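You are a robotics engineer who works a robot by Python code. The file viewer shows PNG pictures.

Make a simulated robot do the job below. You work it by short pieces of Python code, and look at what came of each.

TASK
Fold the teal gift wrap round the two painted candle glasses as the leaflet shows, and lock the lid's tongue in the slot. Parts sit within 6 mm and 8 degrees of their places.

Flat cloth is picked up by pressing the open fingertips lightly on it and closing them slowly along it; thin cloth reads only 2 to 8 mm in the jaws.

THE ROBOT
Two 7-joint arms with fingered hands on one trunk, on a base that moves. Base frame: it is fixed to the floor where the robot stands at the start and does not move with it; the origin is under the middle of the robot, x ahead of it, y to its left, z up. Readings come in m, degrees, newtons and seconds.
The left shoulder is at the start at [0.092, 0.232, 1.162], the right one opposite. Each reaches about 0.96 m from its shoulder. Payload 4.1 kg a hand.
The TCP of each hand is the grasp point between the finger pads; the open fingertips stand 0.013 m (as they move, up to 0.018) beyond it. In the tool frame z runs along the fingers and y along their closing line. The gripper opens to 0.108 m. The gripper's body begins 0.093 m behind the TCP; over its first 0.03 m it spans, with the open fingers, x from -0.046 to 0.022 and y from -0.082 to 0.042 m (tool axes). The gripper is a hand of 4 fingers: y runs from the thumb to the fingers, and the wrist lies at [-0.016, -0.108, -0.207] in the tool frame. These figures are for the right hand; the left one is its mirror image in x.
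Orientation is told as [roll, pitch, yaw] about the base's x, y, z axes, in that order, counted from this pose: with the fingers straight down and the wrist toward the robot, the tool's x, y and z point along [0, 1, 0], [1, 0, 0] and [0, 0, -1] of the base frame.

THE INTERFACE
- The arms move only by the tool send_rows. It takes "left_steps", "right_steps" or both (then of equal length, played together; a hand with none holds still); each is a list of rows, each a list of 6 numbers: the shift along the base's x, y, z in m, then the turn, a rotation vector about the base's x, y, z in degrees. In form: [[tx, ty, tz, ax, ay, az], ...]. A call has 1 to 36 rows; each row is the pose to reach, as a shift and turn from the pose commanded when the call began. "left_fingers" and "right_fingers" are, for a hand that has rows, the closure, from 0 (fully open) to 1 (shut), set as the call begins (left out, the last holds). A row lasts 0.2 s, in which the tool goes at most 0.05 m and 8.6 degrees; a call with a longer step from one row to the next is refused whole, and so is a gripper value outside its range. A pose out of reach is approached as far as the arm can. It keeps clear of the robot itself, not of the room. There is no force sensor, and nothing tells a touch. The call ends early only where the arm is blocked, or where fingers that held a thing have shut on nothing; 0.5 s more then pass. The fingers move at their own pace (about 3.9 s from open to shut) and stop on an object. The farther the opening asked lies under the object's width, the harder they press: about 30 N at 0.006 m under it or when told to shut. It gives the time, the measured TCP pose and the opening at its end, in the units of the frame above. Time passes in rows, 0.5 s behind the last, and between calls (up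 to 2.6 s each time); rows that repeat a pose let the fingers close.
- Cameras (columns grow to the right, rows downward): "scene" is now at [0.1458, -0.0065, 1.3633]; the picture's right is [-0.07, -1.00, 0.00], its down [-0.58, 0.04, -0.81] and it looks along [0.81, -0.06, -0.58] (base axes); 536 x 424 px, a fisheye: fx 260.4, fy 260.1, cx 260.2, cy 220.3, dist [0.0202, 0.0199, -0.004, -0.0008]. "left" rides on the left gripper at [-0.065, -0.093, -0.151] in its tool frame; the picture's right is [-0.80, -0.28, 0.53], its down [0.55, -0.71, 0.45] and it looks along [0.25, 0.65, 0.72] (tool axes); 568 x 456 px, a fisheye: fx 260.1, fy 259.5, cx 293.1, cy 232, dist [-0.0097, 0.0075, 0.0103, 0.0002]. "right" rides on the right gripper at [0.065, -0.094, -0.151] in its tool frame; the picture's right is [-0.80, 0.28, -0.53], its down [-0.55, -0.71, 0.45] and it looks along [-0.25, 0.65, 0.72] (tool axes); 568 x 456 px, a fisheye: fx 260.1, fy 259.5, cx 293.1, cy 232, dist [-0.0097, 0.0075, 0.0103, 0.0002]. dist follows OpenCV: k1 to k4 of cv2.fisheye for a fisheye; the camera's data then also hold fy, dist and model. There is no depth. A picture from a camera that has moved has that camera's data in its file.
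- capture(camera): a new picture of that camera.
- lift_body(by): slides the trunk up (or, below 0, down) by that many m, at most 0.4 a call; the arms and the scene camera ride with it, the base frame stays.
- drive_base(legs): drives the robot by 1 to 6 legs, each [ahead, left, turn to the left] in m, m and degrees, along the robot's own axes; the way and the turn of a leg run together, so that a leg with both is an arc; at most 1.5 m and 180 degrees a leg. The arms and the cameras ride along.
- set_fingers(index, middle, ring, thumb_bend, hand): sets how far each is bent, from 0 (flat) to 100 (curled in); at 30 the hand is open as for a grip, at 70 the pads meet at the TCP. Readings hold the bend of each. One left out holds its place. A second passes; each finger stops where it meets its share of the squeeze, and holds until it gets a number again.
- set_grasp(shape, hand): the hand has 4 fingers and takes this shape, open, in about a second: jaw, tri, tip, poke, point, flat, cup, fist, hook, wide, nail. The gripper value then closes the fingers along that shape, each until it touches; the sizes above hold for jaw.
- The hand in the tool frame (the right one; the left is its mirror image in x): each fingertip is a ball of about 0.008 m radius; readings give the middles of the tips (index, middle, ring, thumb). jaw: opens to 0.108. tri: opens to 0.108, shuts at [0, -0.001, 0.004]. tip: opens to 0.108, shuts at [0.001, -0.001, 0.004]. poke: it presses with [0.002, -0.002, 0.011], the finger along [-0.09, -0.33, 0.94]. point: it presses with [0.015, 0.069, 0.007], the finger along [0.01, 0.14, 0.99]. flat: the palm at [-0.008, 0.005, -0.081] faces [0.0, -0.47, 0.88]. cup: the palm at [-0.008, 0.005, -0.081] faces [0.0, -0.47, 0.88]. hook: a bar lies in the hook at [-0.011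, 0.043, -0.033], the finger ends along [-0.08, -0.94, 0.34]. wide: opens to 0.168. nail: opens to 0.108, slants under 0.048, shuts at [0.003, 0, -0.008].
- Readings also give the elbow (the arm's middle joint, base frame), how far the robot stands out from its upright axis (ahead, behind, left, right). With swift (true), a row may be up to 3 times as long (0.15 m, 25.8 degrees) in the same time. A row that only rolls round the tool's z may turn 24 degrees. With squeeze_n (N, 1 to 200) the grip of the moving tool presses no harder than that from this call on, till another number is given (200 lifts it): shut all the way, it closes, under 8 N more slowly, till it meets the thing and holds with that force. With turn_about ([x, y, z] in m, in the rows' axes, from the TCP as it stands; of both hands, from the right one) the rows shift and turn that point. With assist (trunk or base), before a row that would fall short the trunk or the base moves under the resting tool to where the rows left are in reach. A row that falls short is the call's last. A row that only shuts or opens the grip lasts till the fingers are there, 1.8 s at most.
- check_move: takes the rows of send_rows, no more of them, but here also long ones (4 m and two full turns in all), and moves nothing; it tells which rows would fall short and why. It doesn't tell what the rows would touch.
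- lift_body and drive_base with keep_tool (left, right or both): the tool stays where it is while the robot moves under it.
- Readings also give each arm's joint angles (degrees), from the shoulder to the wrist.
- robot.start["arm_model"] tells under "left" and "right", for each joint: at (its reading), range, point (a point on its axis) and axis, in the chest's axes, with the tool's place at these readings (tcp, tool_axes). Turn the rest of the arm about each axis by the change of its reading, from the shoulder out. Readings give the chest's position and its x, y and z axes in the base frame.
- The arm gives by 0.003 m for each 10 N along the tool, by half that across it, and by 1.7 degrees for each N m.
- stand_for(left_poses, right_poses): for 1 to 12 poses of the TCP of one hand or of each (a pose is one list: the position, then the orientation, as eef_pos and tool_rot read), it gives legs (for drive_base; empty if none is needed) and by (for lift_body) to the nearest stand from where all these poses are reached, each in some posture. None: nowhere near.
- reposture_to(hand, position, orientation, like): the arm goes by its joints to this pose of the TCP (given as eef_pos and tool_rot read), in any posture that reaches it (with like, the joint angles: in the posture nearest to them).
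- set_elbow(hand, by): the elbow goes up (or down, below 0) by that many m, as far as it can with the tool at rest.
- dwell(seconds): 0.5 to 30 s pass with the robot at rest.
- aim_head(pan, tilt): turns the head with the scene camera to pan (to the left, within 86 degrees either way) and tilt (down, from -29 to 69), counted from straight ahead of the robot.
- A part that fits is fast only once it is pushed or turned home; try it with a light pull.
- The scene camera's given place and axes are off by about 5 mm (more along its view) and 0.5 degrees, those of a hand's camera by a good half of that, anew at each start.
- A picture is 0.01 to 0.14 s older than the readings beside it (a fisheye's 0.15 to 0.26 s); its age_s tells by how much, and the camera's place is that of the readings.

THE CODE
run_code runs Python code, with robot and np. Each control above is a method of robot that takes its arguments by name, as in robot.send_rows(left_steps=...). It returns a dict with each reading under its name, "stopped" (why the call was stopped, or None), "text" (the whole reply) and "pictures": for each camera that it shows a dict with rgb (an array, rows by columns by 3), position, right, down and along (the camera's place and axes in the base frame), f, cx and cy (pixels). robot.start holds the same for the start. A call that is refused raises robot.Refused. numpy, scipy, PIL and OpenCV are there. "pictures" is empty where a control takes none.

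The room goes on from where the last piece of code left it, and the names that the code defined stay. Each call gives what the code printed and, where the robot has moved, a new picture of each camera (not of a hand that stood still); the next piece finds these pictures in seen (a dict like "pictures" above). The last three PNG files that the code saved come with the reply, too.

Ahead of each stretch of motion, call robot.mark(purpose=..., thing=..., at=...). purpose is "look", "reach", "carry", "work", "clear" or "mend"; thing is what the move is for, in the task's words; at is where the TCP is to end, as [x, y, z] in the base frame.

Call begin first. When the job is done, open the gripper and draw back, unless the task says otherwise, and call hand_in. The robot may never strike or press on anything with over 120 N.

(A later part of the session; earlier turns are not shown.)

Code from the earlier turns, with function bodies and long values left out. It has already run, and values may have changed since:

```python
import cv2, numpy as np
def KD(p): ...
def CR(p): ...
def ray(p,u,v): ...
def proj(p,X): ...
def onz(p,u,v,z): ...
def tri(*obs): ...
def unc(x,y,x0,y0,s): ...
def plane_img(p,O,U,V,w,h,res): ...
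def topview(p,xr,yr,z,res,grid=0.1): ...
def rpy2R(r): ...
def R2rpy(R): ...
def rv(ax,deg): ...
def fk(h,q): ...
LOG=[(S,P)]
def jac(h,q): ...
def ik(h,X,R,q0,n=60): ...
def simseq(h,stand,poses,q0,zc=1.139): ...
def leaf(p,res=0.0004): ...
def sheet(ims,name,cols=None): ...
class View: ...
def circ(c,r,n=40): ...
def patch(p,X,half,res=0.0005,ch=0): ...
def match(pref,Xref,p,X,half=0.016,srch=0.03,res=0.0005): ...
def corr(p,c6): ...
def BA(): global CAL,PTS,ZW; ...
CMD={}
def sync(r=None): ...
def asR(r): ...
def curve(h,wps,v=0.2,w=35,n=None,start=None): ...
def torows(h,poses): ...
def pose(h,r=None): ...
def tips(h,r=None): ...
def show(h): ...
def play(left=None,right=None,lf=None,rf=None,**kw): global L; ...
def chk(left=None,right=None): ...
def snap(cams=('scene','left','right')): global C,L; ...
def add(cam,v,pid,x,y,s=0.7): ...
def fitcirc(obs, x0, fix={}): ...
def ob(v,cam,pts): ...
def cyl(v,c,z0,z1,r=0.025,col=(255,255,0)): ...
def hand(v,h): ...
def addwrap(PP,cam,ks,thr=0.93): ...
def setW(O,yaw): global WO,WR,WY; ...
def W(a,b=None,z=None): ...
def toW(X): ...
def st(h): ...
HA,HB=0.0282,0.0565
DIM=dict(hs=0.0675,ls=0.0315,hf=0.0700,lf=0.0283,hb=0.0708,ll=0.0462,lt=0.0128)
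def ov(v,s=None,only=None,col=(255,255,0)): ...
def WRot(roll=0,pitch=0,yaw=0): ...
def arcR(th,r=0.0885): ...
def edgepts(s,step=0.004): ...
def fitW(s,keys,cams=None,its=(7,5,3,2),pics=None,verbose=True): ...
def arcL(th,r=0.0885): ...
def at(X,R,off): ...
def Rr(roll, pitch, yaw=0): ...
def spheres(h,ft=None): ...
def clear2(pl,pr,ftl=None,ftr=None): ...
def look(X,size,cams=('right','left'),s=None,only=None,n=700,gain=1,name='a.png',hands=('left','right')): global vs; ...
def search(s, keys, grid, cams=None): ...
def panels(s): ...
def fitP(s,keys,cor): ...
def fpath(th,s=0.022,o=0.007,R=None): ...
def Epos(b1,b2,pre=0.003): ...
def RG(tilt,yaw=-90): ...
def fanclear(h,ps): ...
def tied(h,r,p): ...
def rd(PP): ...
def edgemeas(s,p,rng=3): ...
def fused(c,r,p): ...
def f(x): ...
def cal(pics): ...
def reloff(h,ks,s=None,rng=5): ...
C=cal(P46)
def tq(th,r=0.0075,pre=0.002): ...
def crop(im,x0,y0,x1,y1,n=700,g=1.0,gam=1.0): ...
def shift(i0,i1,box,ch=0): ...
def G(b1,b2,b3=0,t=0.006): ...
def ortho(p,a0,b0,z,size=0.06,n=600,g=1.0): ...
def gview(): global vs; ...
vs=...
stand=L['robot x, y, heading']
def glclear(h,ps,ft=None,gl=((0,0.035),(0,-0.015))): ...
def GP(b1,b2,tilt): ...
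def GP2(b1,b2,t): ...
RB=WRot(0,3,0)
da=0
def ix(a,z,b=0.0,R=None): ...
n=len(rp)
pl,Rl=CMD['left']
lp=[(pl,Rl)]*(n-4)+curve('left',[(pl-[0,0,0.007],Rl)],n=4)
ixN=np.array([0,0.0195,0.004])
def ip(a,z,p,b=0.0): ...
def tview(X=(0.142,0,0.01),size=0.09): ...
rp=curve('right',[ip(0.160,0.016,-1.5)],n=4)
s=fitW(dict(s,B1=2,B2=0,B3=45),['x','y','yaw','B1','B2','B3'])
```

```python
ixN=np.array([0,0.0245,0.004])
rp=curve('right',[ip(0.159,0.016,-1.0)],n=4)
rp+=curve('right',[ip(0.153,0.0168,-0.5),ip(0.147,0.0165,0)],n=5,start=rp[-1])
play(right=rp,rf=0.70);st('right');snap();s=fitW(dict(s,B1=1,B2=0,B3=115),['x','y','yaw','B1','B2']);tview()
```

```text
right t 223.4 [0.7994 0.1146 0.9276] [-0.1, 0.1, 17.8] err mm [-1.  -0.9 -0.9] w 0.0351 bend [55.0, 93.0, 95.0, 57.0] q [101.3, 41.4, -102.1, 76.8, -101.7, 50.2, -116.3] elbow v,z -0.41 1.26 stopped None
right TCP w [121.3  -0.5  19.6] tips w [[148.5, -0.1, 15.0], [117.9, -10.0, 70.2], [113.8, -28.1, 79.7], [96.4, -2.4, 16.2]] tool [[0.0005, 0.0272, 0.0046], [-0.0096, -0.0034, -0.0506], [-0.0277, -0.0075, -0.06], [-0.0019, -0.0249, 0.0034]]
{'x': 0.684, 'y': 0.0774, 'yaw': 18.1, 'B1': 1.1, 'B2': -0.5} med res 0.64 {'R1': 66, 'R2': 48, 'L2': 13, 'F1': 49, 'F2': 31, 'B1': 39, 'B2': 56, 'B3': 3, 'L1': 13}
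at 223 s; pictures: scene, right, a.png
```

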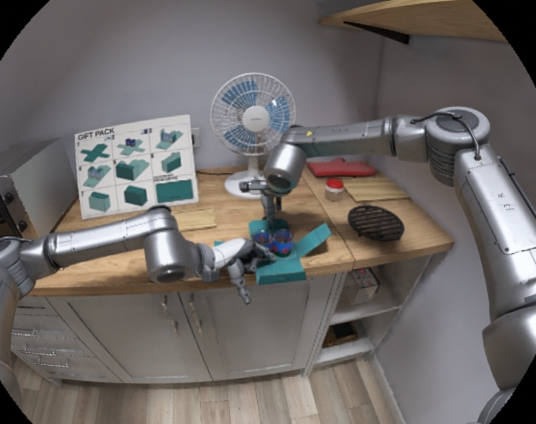

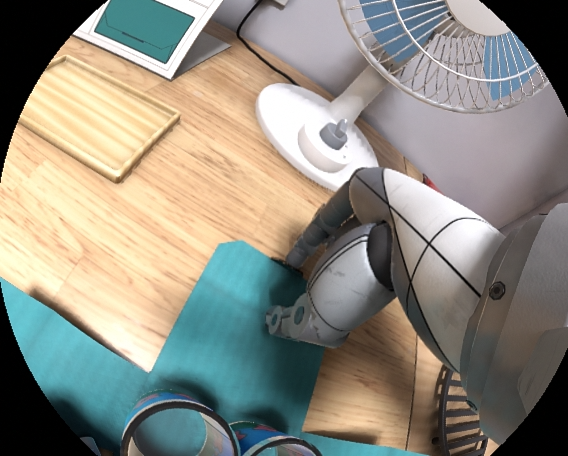

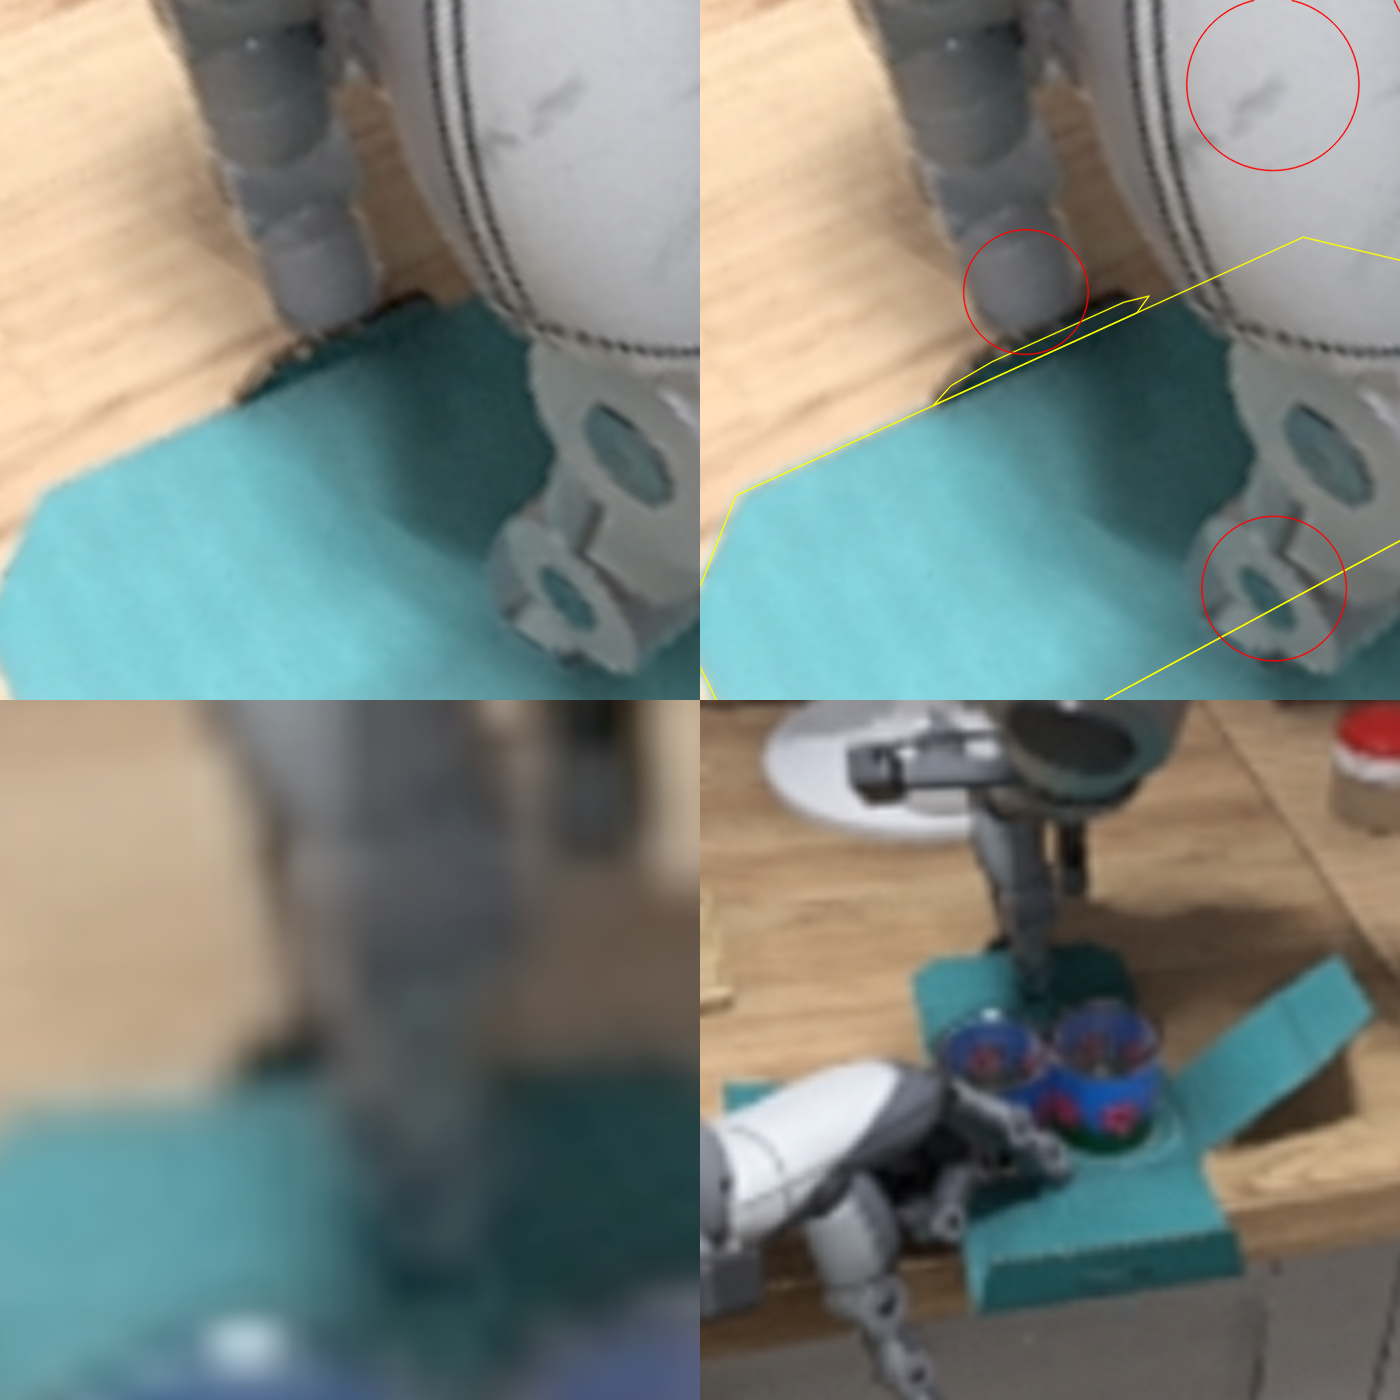

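```python
rp=curve('right',[ip(0.1435,0.0163,0),ip(0.140,0.0158,0)],n=4)
play(right=rp);st('right');snap();s=fitW(dict(s,B1=0.5,B2=0,B3=145),['x','y','yaw','B1','B2']);tview(size=0.07)
```

```text
right t 226.7 [0.7905 0.1122 0.9284] [-0.1, 0.0, 17.8] err mm [-3.2 -1.1  0.6] w 0.0323 bend [57.0, 93.0, 95.0, 58.0] q [101.8, 42.0, -102.3, 78.9, -102.6, 50.5, -114.5] elbow v,z -0.42 1.27 stopped None
right TCP w [112.1  -0.1  20.4] tips w [[136.0, -0.3, 15.8], [108.7, -9.6, 71.0], [104.5, -27.7, 80.4], [87.2, -1.9, 17.0]] tool [[-0.0002, 0.0239, 0.0046], [-0.0096, -0.0034, -0.0506], [-0.0277, -0.0075, -0.06], [-0.0019, -0.0249, 0.0034]]
{'x': 0.6838, 'y': 0.0774, 'yaw': 17.9, 'B1': 0.2, 'B2': -0.7} med res 0.61 {'R1': 65, 'R2': 49, 'L2': 13, 'F1': 49, 'F2': 29, 'B1': 37, 'B2': 55, 'B3': 4, 'L1': 15}
at 227 s; pictures: scene, right, a.png
```

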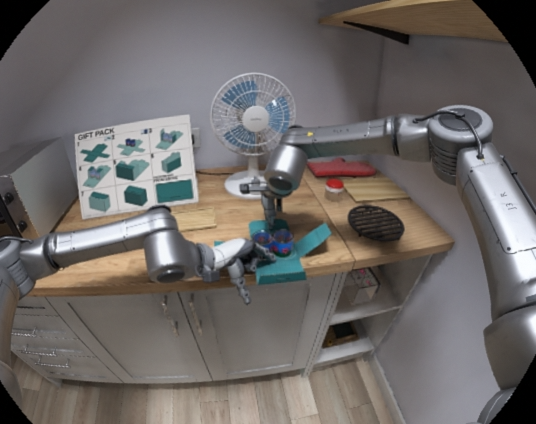

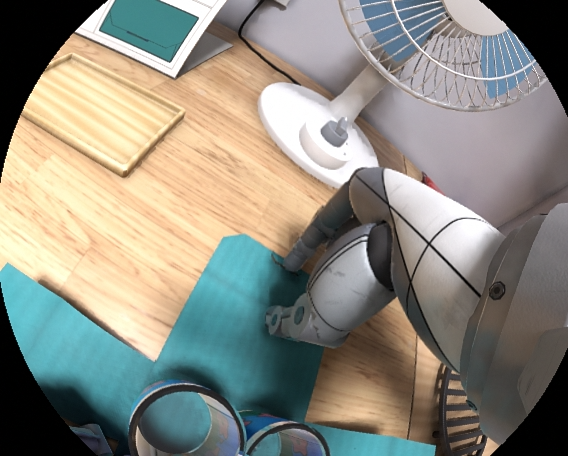

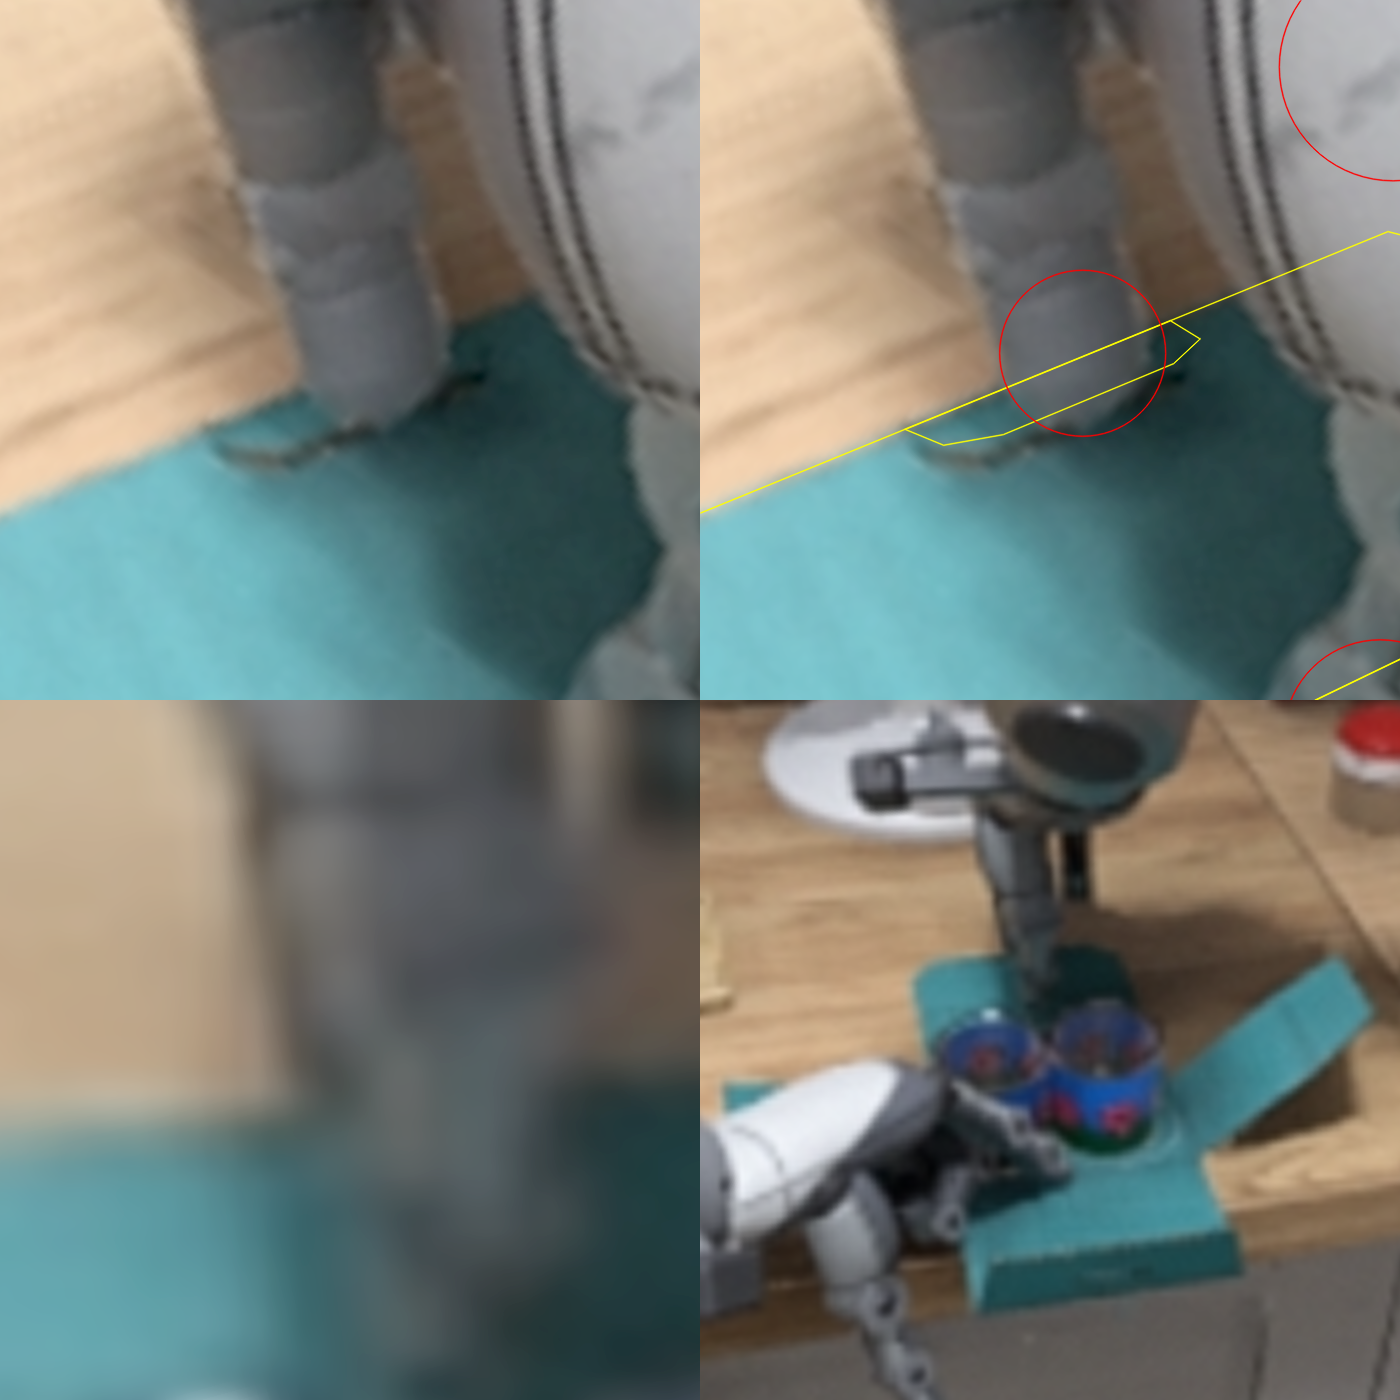

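```python
L=robot.dwell(seconds=6);st('right');print(L['time_s']);snap(('right',));v0=View(C['right'],W(0.142,0,0.01),0.07,700,gain=1.4)
rp=curve('right',[ip(0.150,0.018,0),ip(0.160,0.023,3),ip(0.163,0.029,6)],v=0.03)
robot.mark(purpose='reach',thing="lid of the gift wrap",at=rp[-1][0].tolist())
play(right=rp);st('right');snap();s=fitW(dict(s,B1=10,B2=0,B3=92),['x','y','yaw','B1','B2']);tview((0.142,0,0.028),0.09)
sheet([v0.im,vs[0].im,vs[1].im,vs[2].im],'a.png',2)
```

```text
right TCP w [112.5  -0.3  20.5] tips w [[136.7, -0.0, 17.0], [109.2, -9.8, 71.1], [105.0, -27.9, 80.6], [87.6, -2.2, 17.1]] tool [[0.0004, 0.0242, 0.0035], [-0.0096, -0.0034, -0.0506], [-0.0277, -0.0075, -0.06], [-0.0019, -0.0249, 0.0034]]
234.8
right t 236.7 [0.8156 0.1205 0.9435] [0.0, 6.2, 17.7] err mm [-0.6 -0.1 -0. ] w 0.0325 bend [57.0, 93.0, 95.0, 58.0] q [99.5, 39.2, -98.6, 66.3, -90.7, 54.7, -130.6] elbow v,z -0.40 1.25 stopped None
right TCP w [138.5   0.1  35.5] tips w [[161.7, 0.3, 27.6], [140.6, -9.5, 86.2], [137.4, -27.6, 96.0], [113.4, -1.7, 34.8]] tool [[0.0003, 0.0239, 0.0053], [-0.0096, -0.0034, -0.0506], [-0.0277, -0.0075, -0.06], [-0.0019, -0.0249, 0.0034]]
{'x': 0.6834, 'y': 0.0783, 'yaw': 18.0, 'B1': 6.2, 'B2': -0.3} med res 0.45 {'R1': 60, 'R2': 43, 'L2': 13, 'F1': 52, 'F2': 31, 'B1': 42, 'B2': 58, 'B3': 7, 'L1': 15}
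at 237 s; pictures: scene, right, a.png
```

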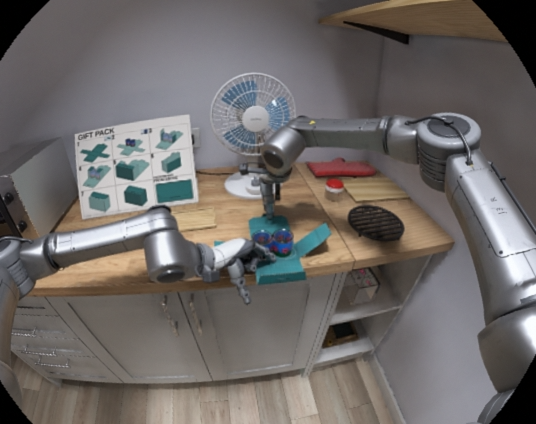

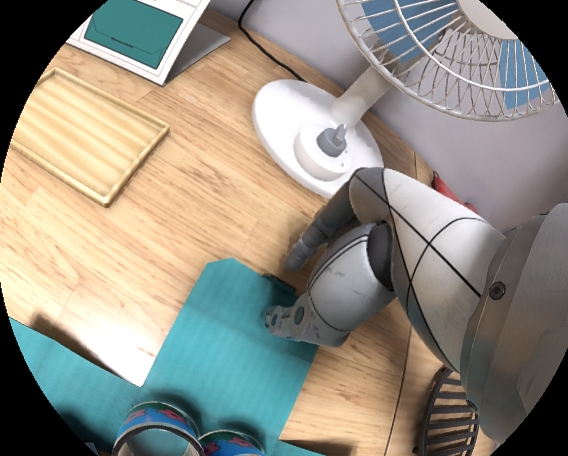

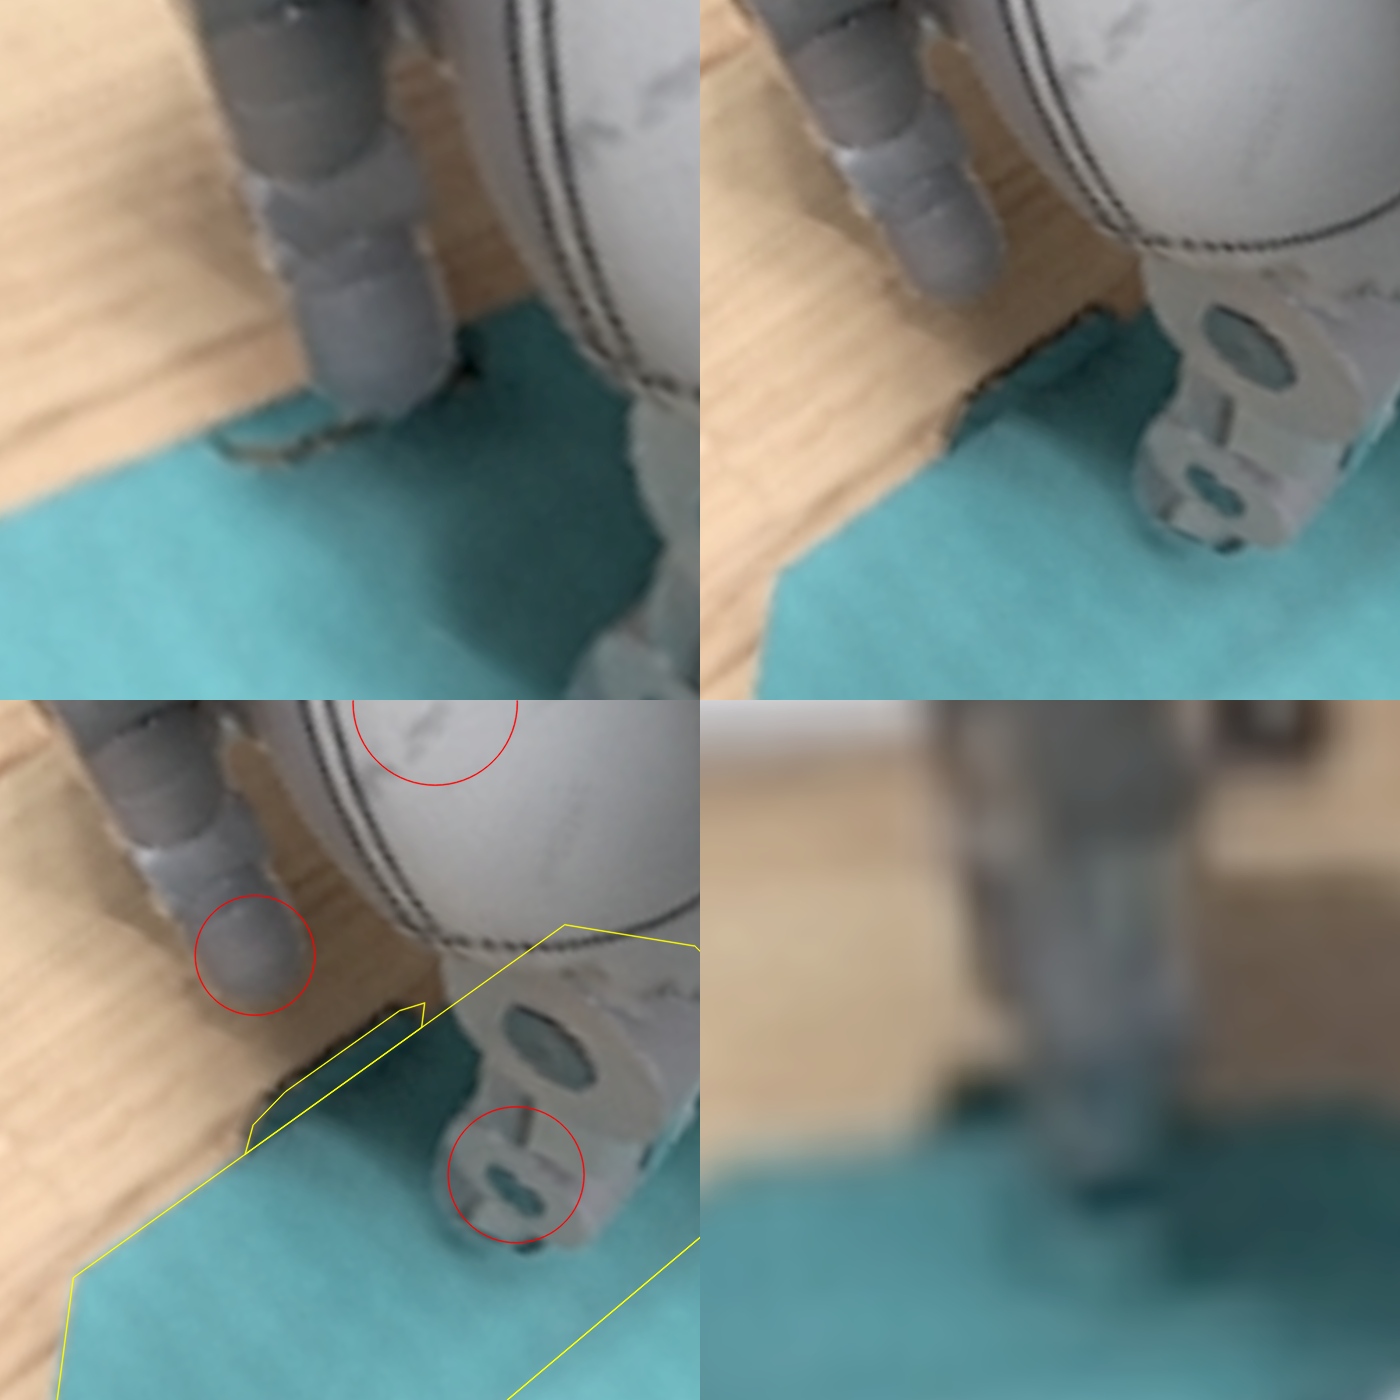

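```python
setW([s['x'],s['y'],0.908],s['yaw']);WS=dict(s);reloff('right',['B2'])
def lidball(b1,phi,t=None):
    h=np.array([HA,0.003])+DIM['hb']*np.array([np.cos(np.radians(b1)),np.sin(np.radians(b1))]);d=np.array([np.cos(np.radians(phi)),np.sin(np.radians(phi))]);nn=np.array([d[1],-d[0]])
    return h+d*DIM['ll']+nn*0.001+[0.006,-0.003] if t is None else h+d*t+nn*0.0085
bb=0.005
rp=curve('right',[ip(0.158,0.016,6,bb),ip(0.153,0.0125,6,bb),ip(0.1465,0.0125,6,bb)],v=0.035)
wps=[ip(*(lidball(b1,ph)+o),p,bb) for b1,ph,p,o in[(9,20,5,[-0.003,0]),(10,35,4,[-0.002,0]),(9,50,3,[-0.001,-0.001]),(8,65,3,[0,-0.002])]]
rp+=curve('right',wps,v=0.03,start=rp[-1])
wps2=[ip(*lidball(b1,ph,t),p,bb) for b1,ph,t,p in[(4,85,0.040,6),(1,105,0.036,15),(0,125,0.034,24),(0,140,0.033,29)]]
rp2=curve('right',wps2,v=0.035,w=20,start=rp[-1])
print([np.round(toW(p+R@ixN)[[0,2]]*1000,1).tolist() for p,R in rp+rp2])
glclear('right',rp+rp2);clear2([pose('left')],rp+rp2);print(chk(right=rp+rp2));simseq('right',stand,rp2[::3]+rp2[-1:],L['right_joint angles'])
robot.mark(purpose='work',thing="lid of the gift wrap",at=rp2[-1][0].tolist())
play(right=rp);st('right');snap();s=fitW(dict(s,B1=8,B2=56,B3=92),['x','y','yaw','B1','B2']);tview((0.115,0,0.04),0.16)
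```

```text
offset in right camera [ 1.123  -0.2585] 29
[[163.1, 26.6], [161.6, 21.7], [158.8, 17.0], [154.9, 13.1], [149.3, 12.5], [146.5, 12.5], [146.4, 15.4], [145.7, 21.2], [144.7, 26.9], [143.0, 32.4], [140.5, 37.7], [136.9, 42.2], [132.3, 45.6], [127.4, 48.3], [124.7, 49.3], [121.3, 49.0], [114.4, 47.9], [107.4, 45.9], [102.2, 43.4], [97.3, 40.9], [92.5, 38.7], [87.6, 36.3], [82.1, 32.9], [79.2, 30.7]]
right glass clearance (0.008, 23, 'thumb')
hand-hand clearance (0.049, 23, 'f0', 'thumb')
True
   [0.774 0.113 0.962] [ 0.  3. 18.] err 0.000 [ 103.   44. -101.   80.  -96.   54. -119.] elbow uvz [ 0.46 -0.42  1.28] wr [ 0.67 -0.18  1.18]
   [0.757 0.107 0.96 ] [ 0. 12. 18.] err 0.000 [ 102.   43. -100.   76.  -87.   59. -127.] elbow uvz [ 0.47 -0.42  1.28] wr [ 0.68 -0.18  1.18]
   [0.745 0.104 0.958] [-0. 23. 18.] err 0.000 [ 100.   40.  -98.   67.  -77.   68. -137.] elbow uvz [ 0.48 -0.4   1.26] wr [ 0.72 -0.18  1.19]
   [0.739 0.101 0.954] [ 0. 29. 18.] err 0.000 [  99.   38.  -97.   63.  -73.   72. -142.] elbow uvz [ 0.48 -0.39  1.25] wr [ 0.73 -0.18  1.19]
right t 242.3 [0.7751 0.1151 0.9618] [-0.1, 3.1, 17.6] err mm [-2.4  1.1 -0.8] w 0.0297 bend [65.0, 93.0, 95.0, 58.0] q [103.6, 43.4, -100.0, 79.3, -96.8, 54.9, -118.9] elbow v,z -0.42 1.28 stopped None
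right TCP w [98.5  6.7 53.8] tips w [[114.6, 7.6, 49.7], [97.8, -2.8, 104.5], [94.1, -20.8, 114.2], [73.5, 5.0, 51.8]] tool [[0.001, 0.0162, 0.0032], [-0.0096, -0.0034, -0.0506], [-0.0277, -0.0075, -0.06], [-0.0019, -0.0249, 0.0034]]
{'x': 0.6831, 'y': 0.0786, 'yaw': 17.9, 'B1': 13.8, 'B2': 59.3} med res 0.83 {'R1': 65, 'R2': 54, 'L2': 30, 'F1': 52, 'F2': 32, 'B1': 40, 'B2': 35, 'L1': 17, 'B3': 1}
at 242 s; pictures: scene, right, a.png
```

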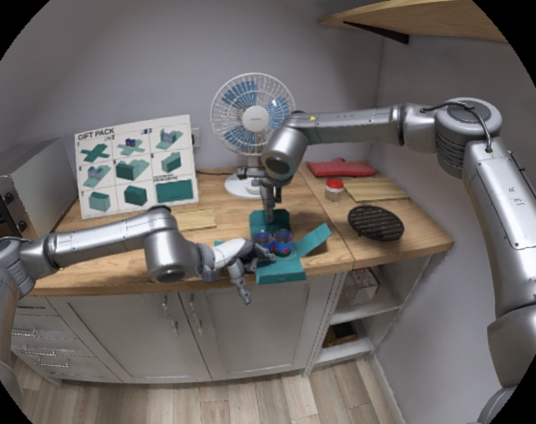

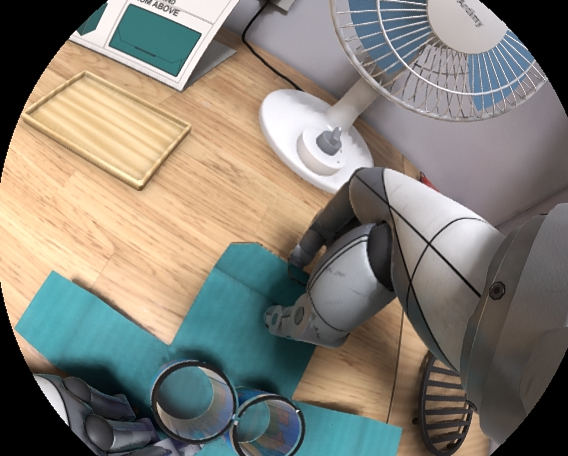

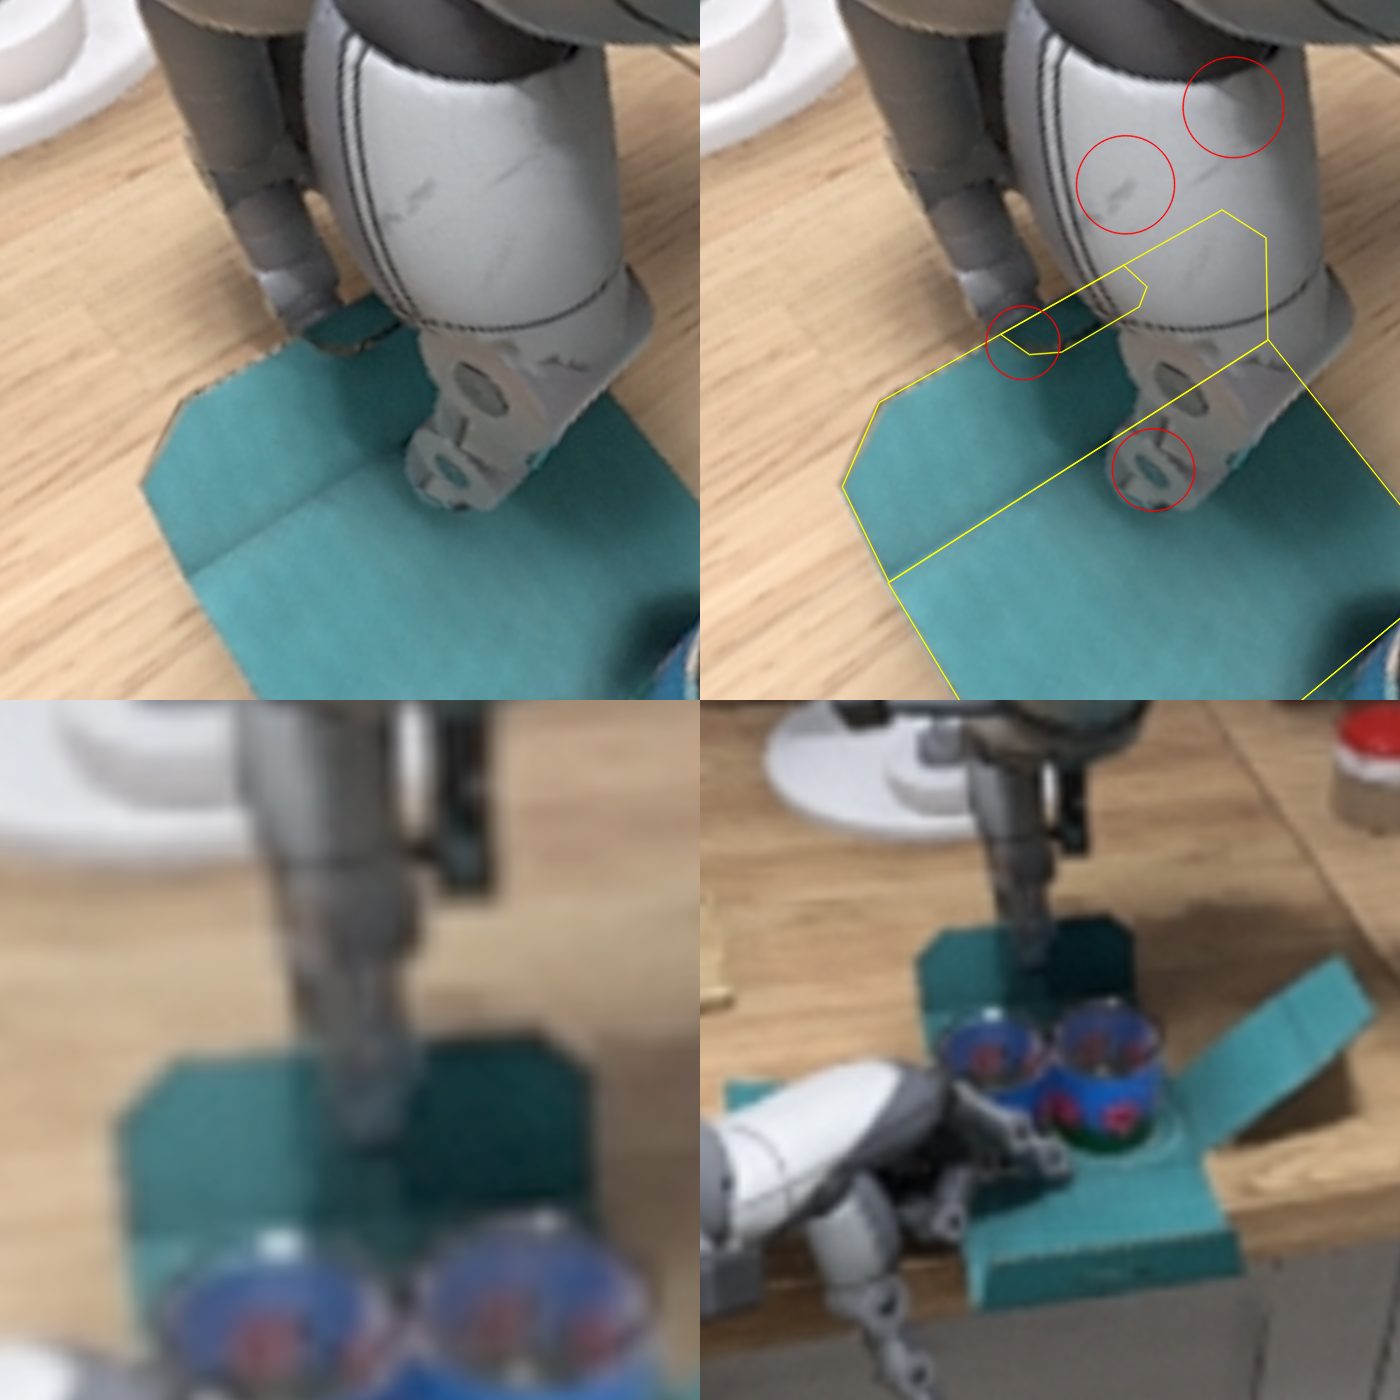

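```python
ixN=np.array([0,0.019,0.004])
wps2=[ip(*lidball(b1,ph,t),p,bb) for b1,ph,t,p in[(9,88,0.033,6),(4,106,0.031,14),(1,125,0.030,23),(0,139,0.030,28)]]
rp2=curve('right',wps2,v=0.035,w=20);glclear('right',rp2)
if chk(right=rp2):
    play(right=rp2);st('right');snap();s=fitW(dict(s,B1=1,B2=138,B3=90),['x','y','yaw','B1','B2']);tview((0.08,0,0.02),0.16)
```

```text
right glass clearance (0.013, 8, 'thumb')
right t 246.7 [0.7459 0.1036 0.9492] [-0.1, 27.8, 18.0] err mm [ 0.2 -0.1 -0.3] w 0.0328 bend [62.0, 93.0, 95.0, 58.0] q [98.1, 37.9, -95.7, 62.2, -74.9, 72.4, -141.2] elbow v,z -0.39 1.24 stopped None
right TCP w [67.2  4.8 41.2] tips w [[82.5, 5.8, 30.0], [87.8, -4.7, 87.6], [88.6, -22.8, 97.8], [43.6, 2.9, 49.8]] tool [[0.001, 0.0187, 0.0028], [-0.0096, -0.0034, -0.0506], [-0.0277, -0.0075, -0.06], [-0.0019, -0.0249, 0.0034]]
{'x': 0.6846, 'y': 0.0779, 'yaw': 18.1, 'B1': 2.5, 'B2': 139.2} med res 0.58 {'R1': 79, 'R2': 57, 'L2': 29, 'F1': 58, 'F2': 45, 'B1': 42, 'B2': 27, 'B3': 1, 'base': 1, 'L1': 9, 'slot': 11}
at 247 s; pictures: scene, right, a.png
```

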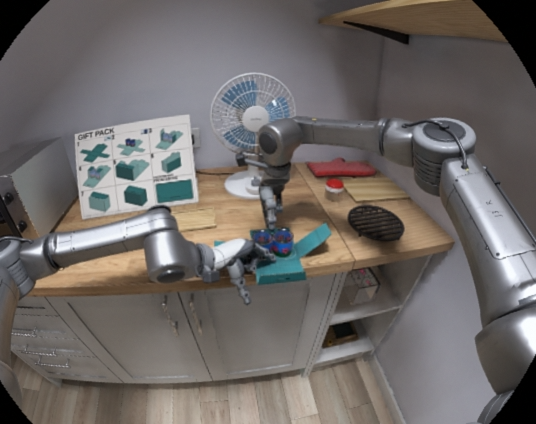

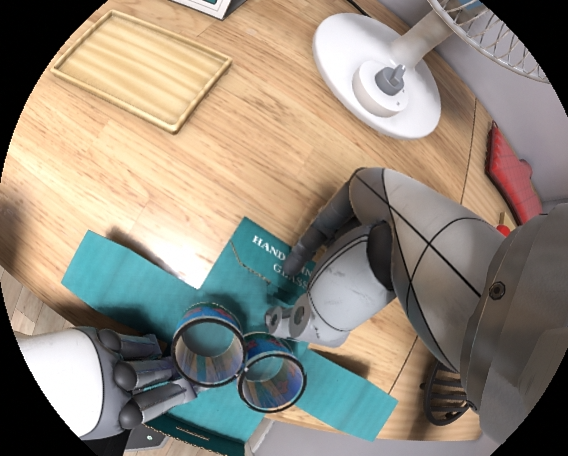

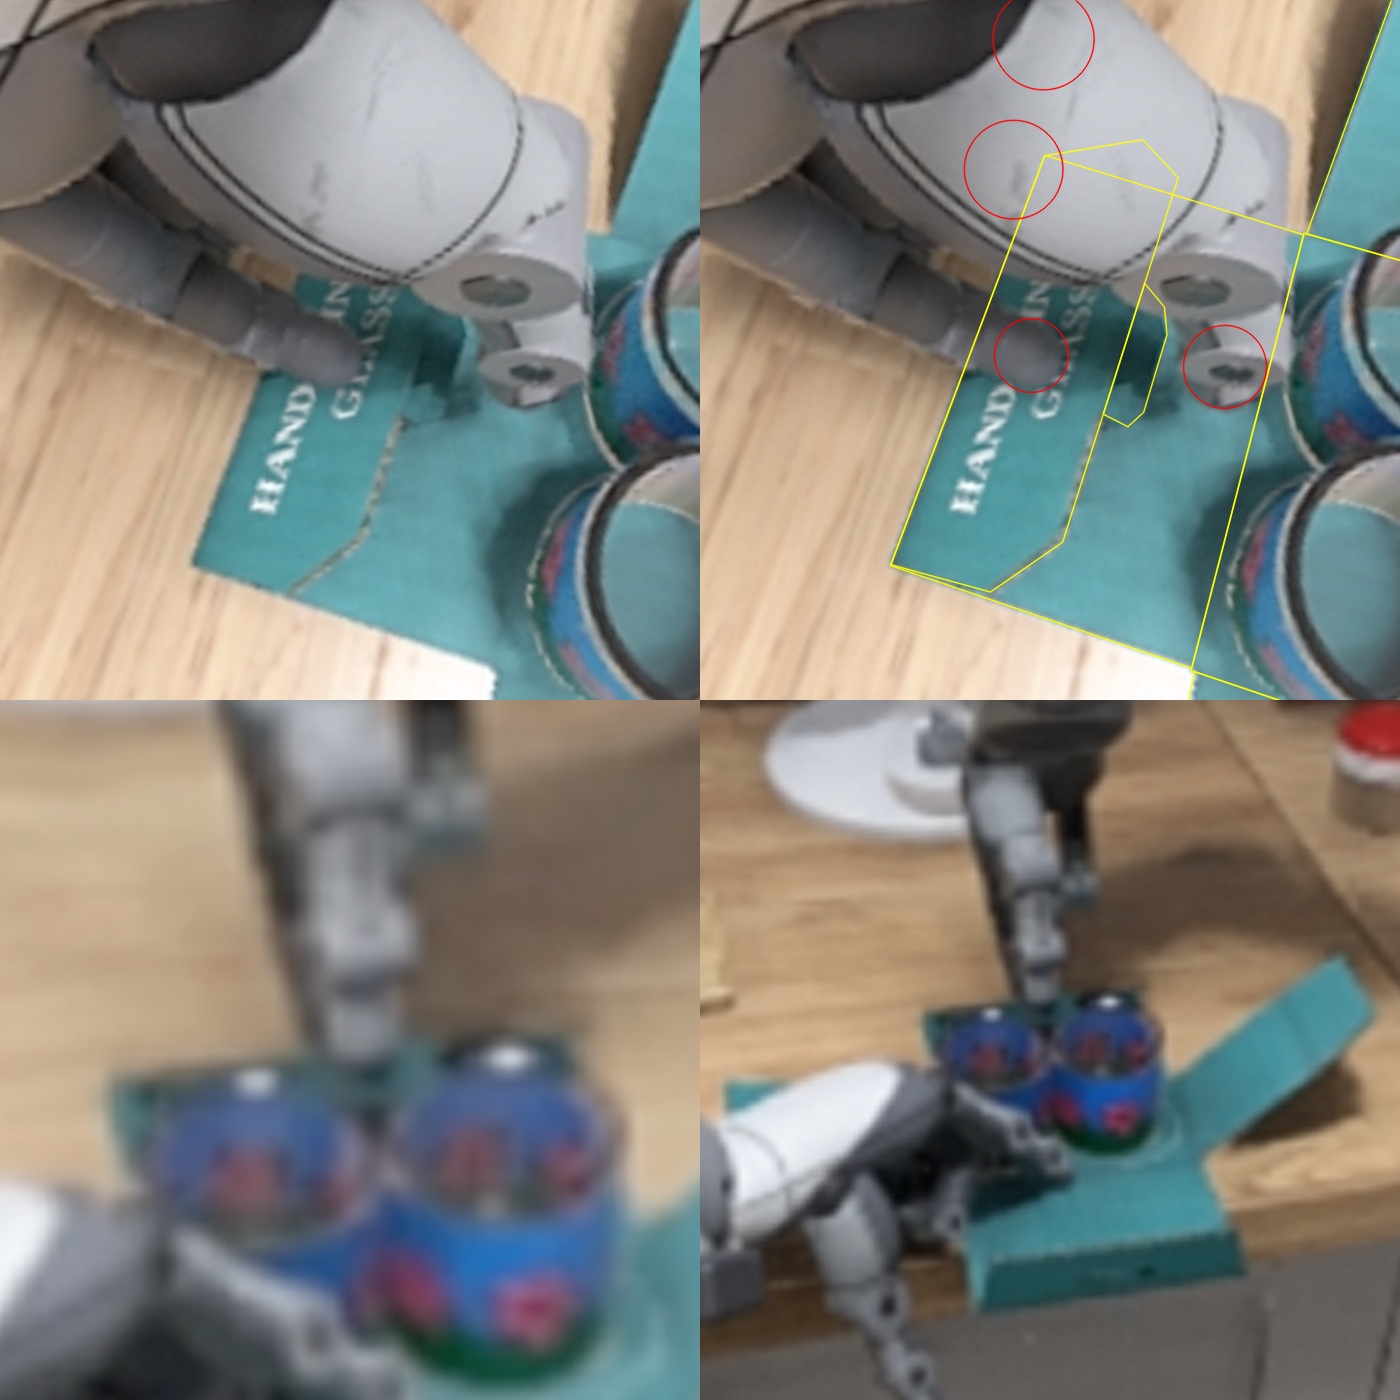

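```python
L=robot.dwell(seconds=6);st('right');print(L['time_s']);snap();fitW(s,['x','y','yaw','B1','B2'])
rp=curve('right',[ip(0.095,0.042,22,bb),ip(0.118,0.056,12,bb),ip(0.122,0.068,8,bb)],v=0.06,w=30)
robot.mark(purpose='clear',thing="lid of the gift wrap",at=rp[-1][0].tolist())
play(right=rp);st('right');snap();s=fitW(dict(s,B1=3,B2=84,B3=90),['x','y','yaw','B1','B2']);tview((0.09,0,0.03),0.16)
```

```text
right TCP w [67.6  4.7 40.9] tips w [[86.3, 4.6, 26.2], [88.4, -4.9, 87.2], [89.2, -23.0, 97.4], [44.0, 2.9, 49.6]] tool [[0.0, 0.0234, 0.0042], [-0.0096, -0.0034, -0.0506], [-0.0277, -0.0075, -0.06], [-0.0019, -0.0249, 0.0034]]
254.8
{'x': 0.6843, 'y': 0.078, 'yaw': 18.0, 'B1': 1.8, 'B2': 201.8} med res 0.55 {'R1': 78, 'R2': 57, 'L2': 29, 'F1': 55, 'F2': 43, 'B1': 44, 'B2': 32, 'base': 1, 'L1': 12, 'slot': 11}
right t 256.4 [0.7792 0.1157 0.9817] [0.2, 8.3, 18.1] err mm [-1.4  0.7 -0.9] w 0.0324 bend [57.0, 93.0, 95.0, 58.0] q [103.7, 42.4, -98.5, 73.2, -88.1, 58.6, -128.3] elbow v,z -0.41 1.28 stopped None
right TCP w [102.6   6.1  73.7] tips w [[126.1, 5.5, 66.1], [106.6, -3.7, 124.2], [103.9, -21.9, 134.1], [77.5, 4.1, 73.9]] tool [[-0.0006, 0.0243, 0.0041], [-0.0096, -0.0034, -0.0506], [-0.0277, -0.0075, -0.06], [-0.0019, -0.0249, 0.0034]]
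{'x': 0.6838, 'y': 0.078, 'yaw': 17.9, 'B1': 5.1, 'B2': 81.3} med res 0.52 {'R1': 71, 'R2': 55, 'L2': 29, 'F1': 54, 'F2': 34, 'B1': 39, 'B2': 70, 'B3': 8, 'base': 1, 'L1': 15}
at 256 s; pictures: scene, right, a.png
```

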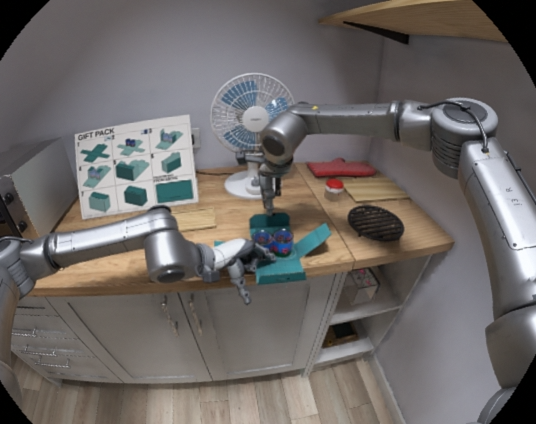

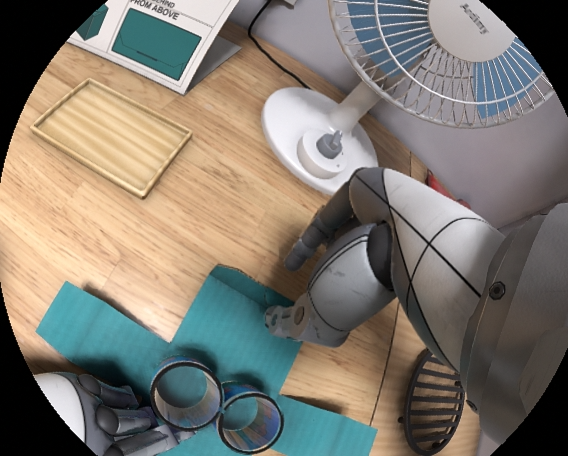

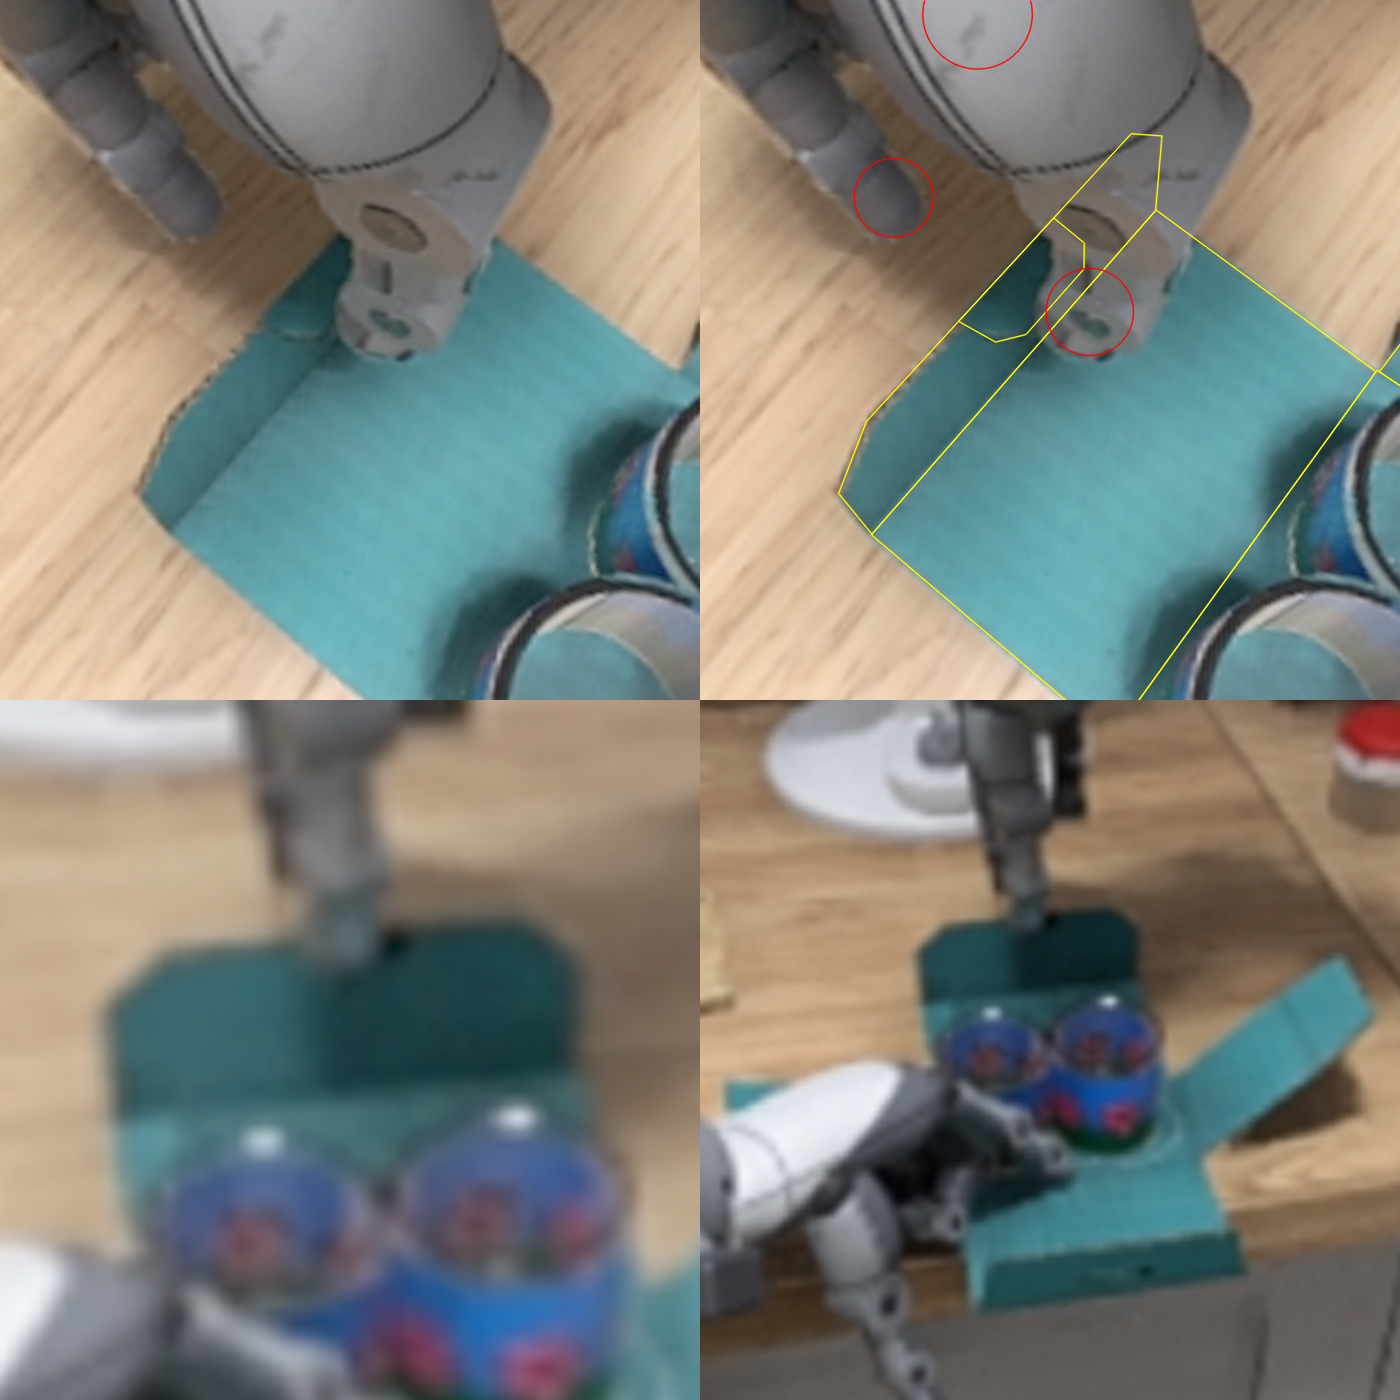

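```python
setW([s['x'],s['y'],0.908],s['yaw']);WS=dict(s)
Cp=cal(LOG[-3][1])
sheet([ortho(Cp['right'],0,0,0.060,0.14,700,1.2),ortho(C['right'],0,0,0.060,0.14,700,1.2),ortho(Cp['right'],0,0,0.003,0.14,700,1.2),ortho(C['scene'],0,0,0.060,0.14,700,1.4)],'a.png',2)
```

```text
at 256 s; pictures: a.png
```

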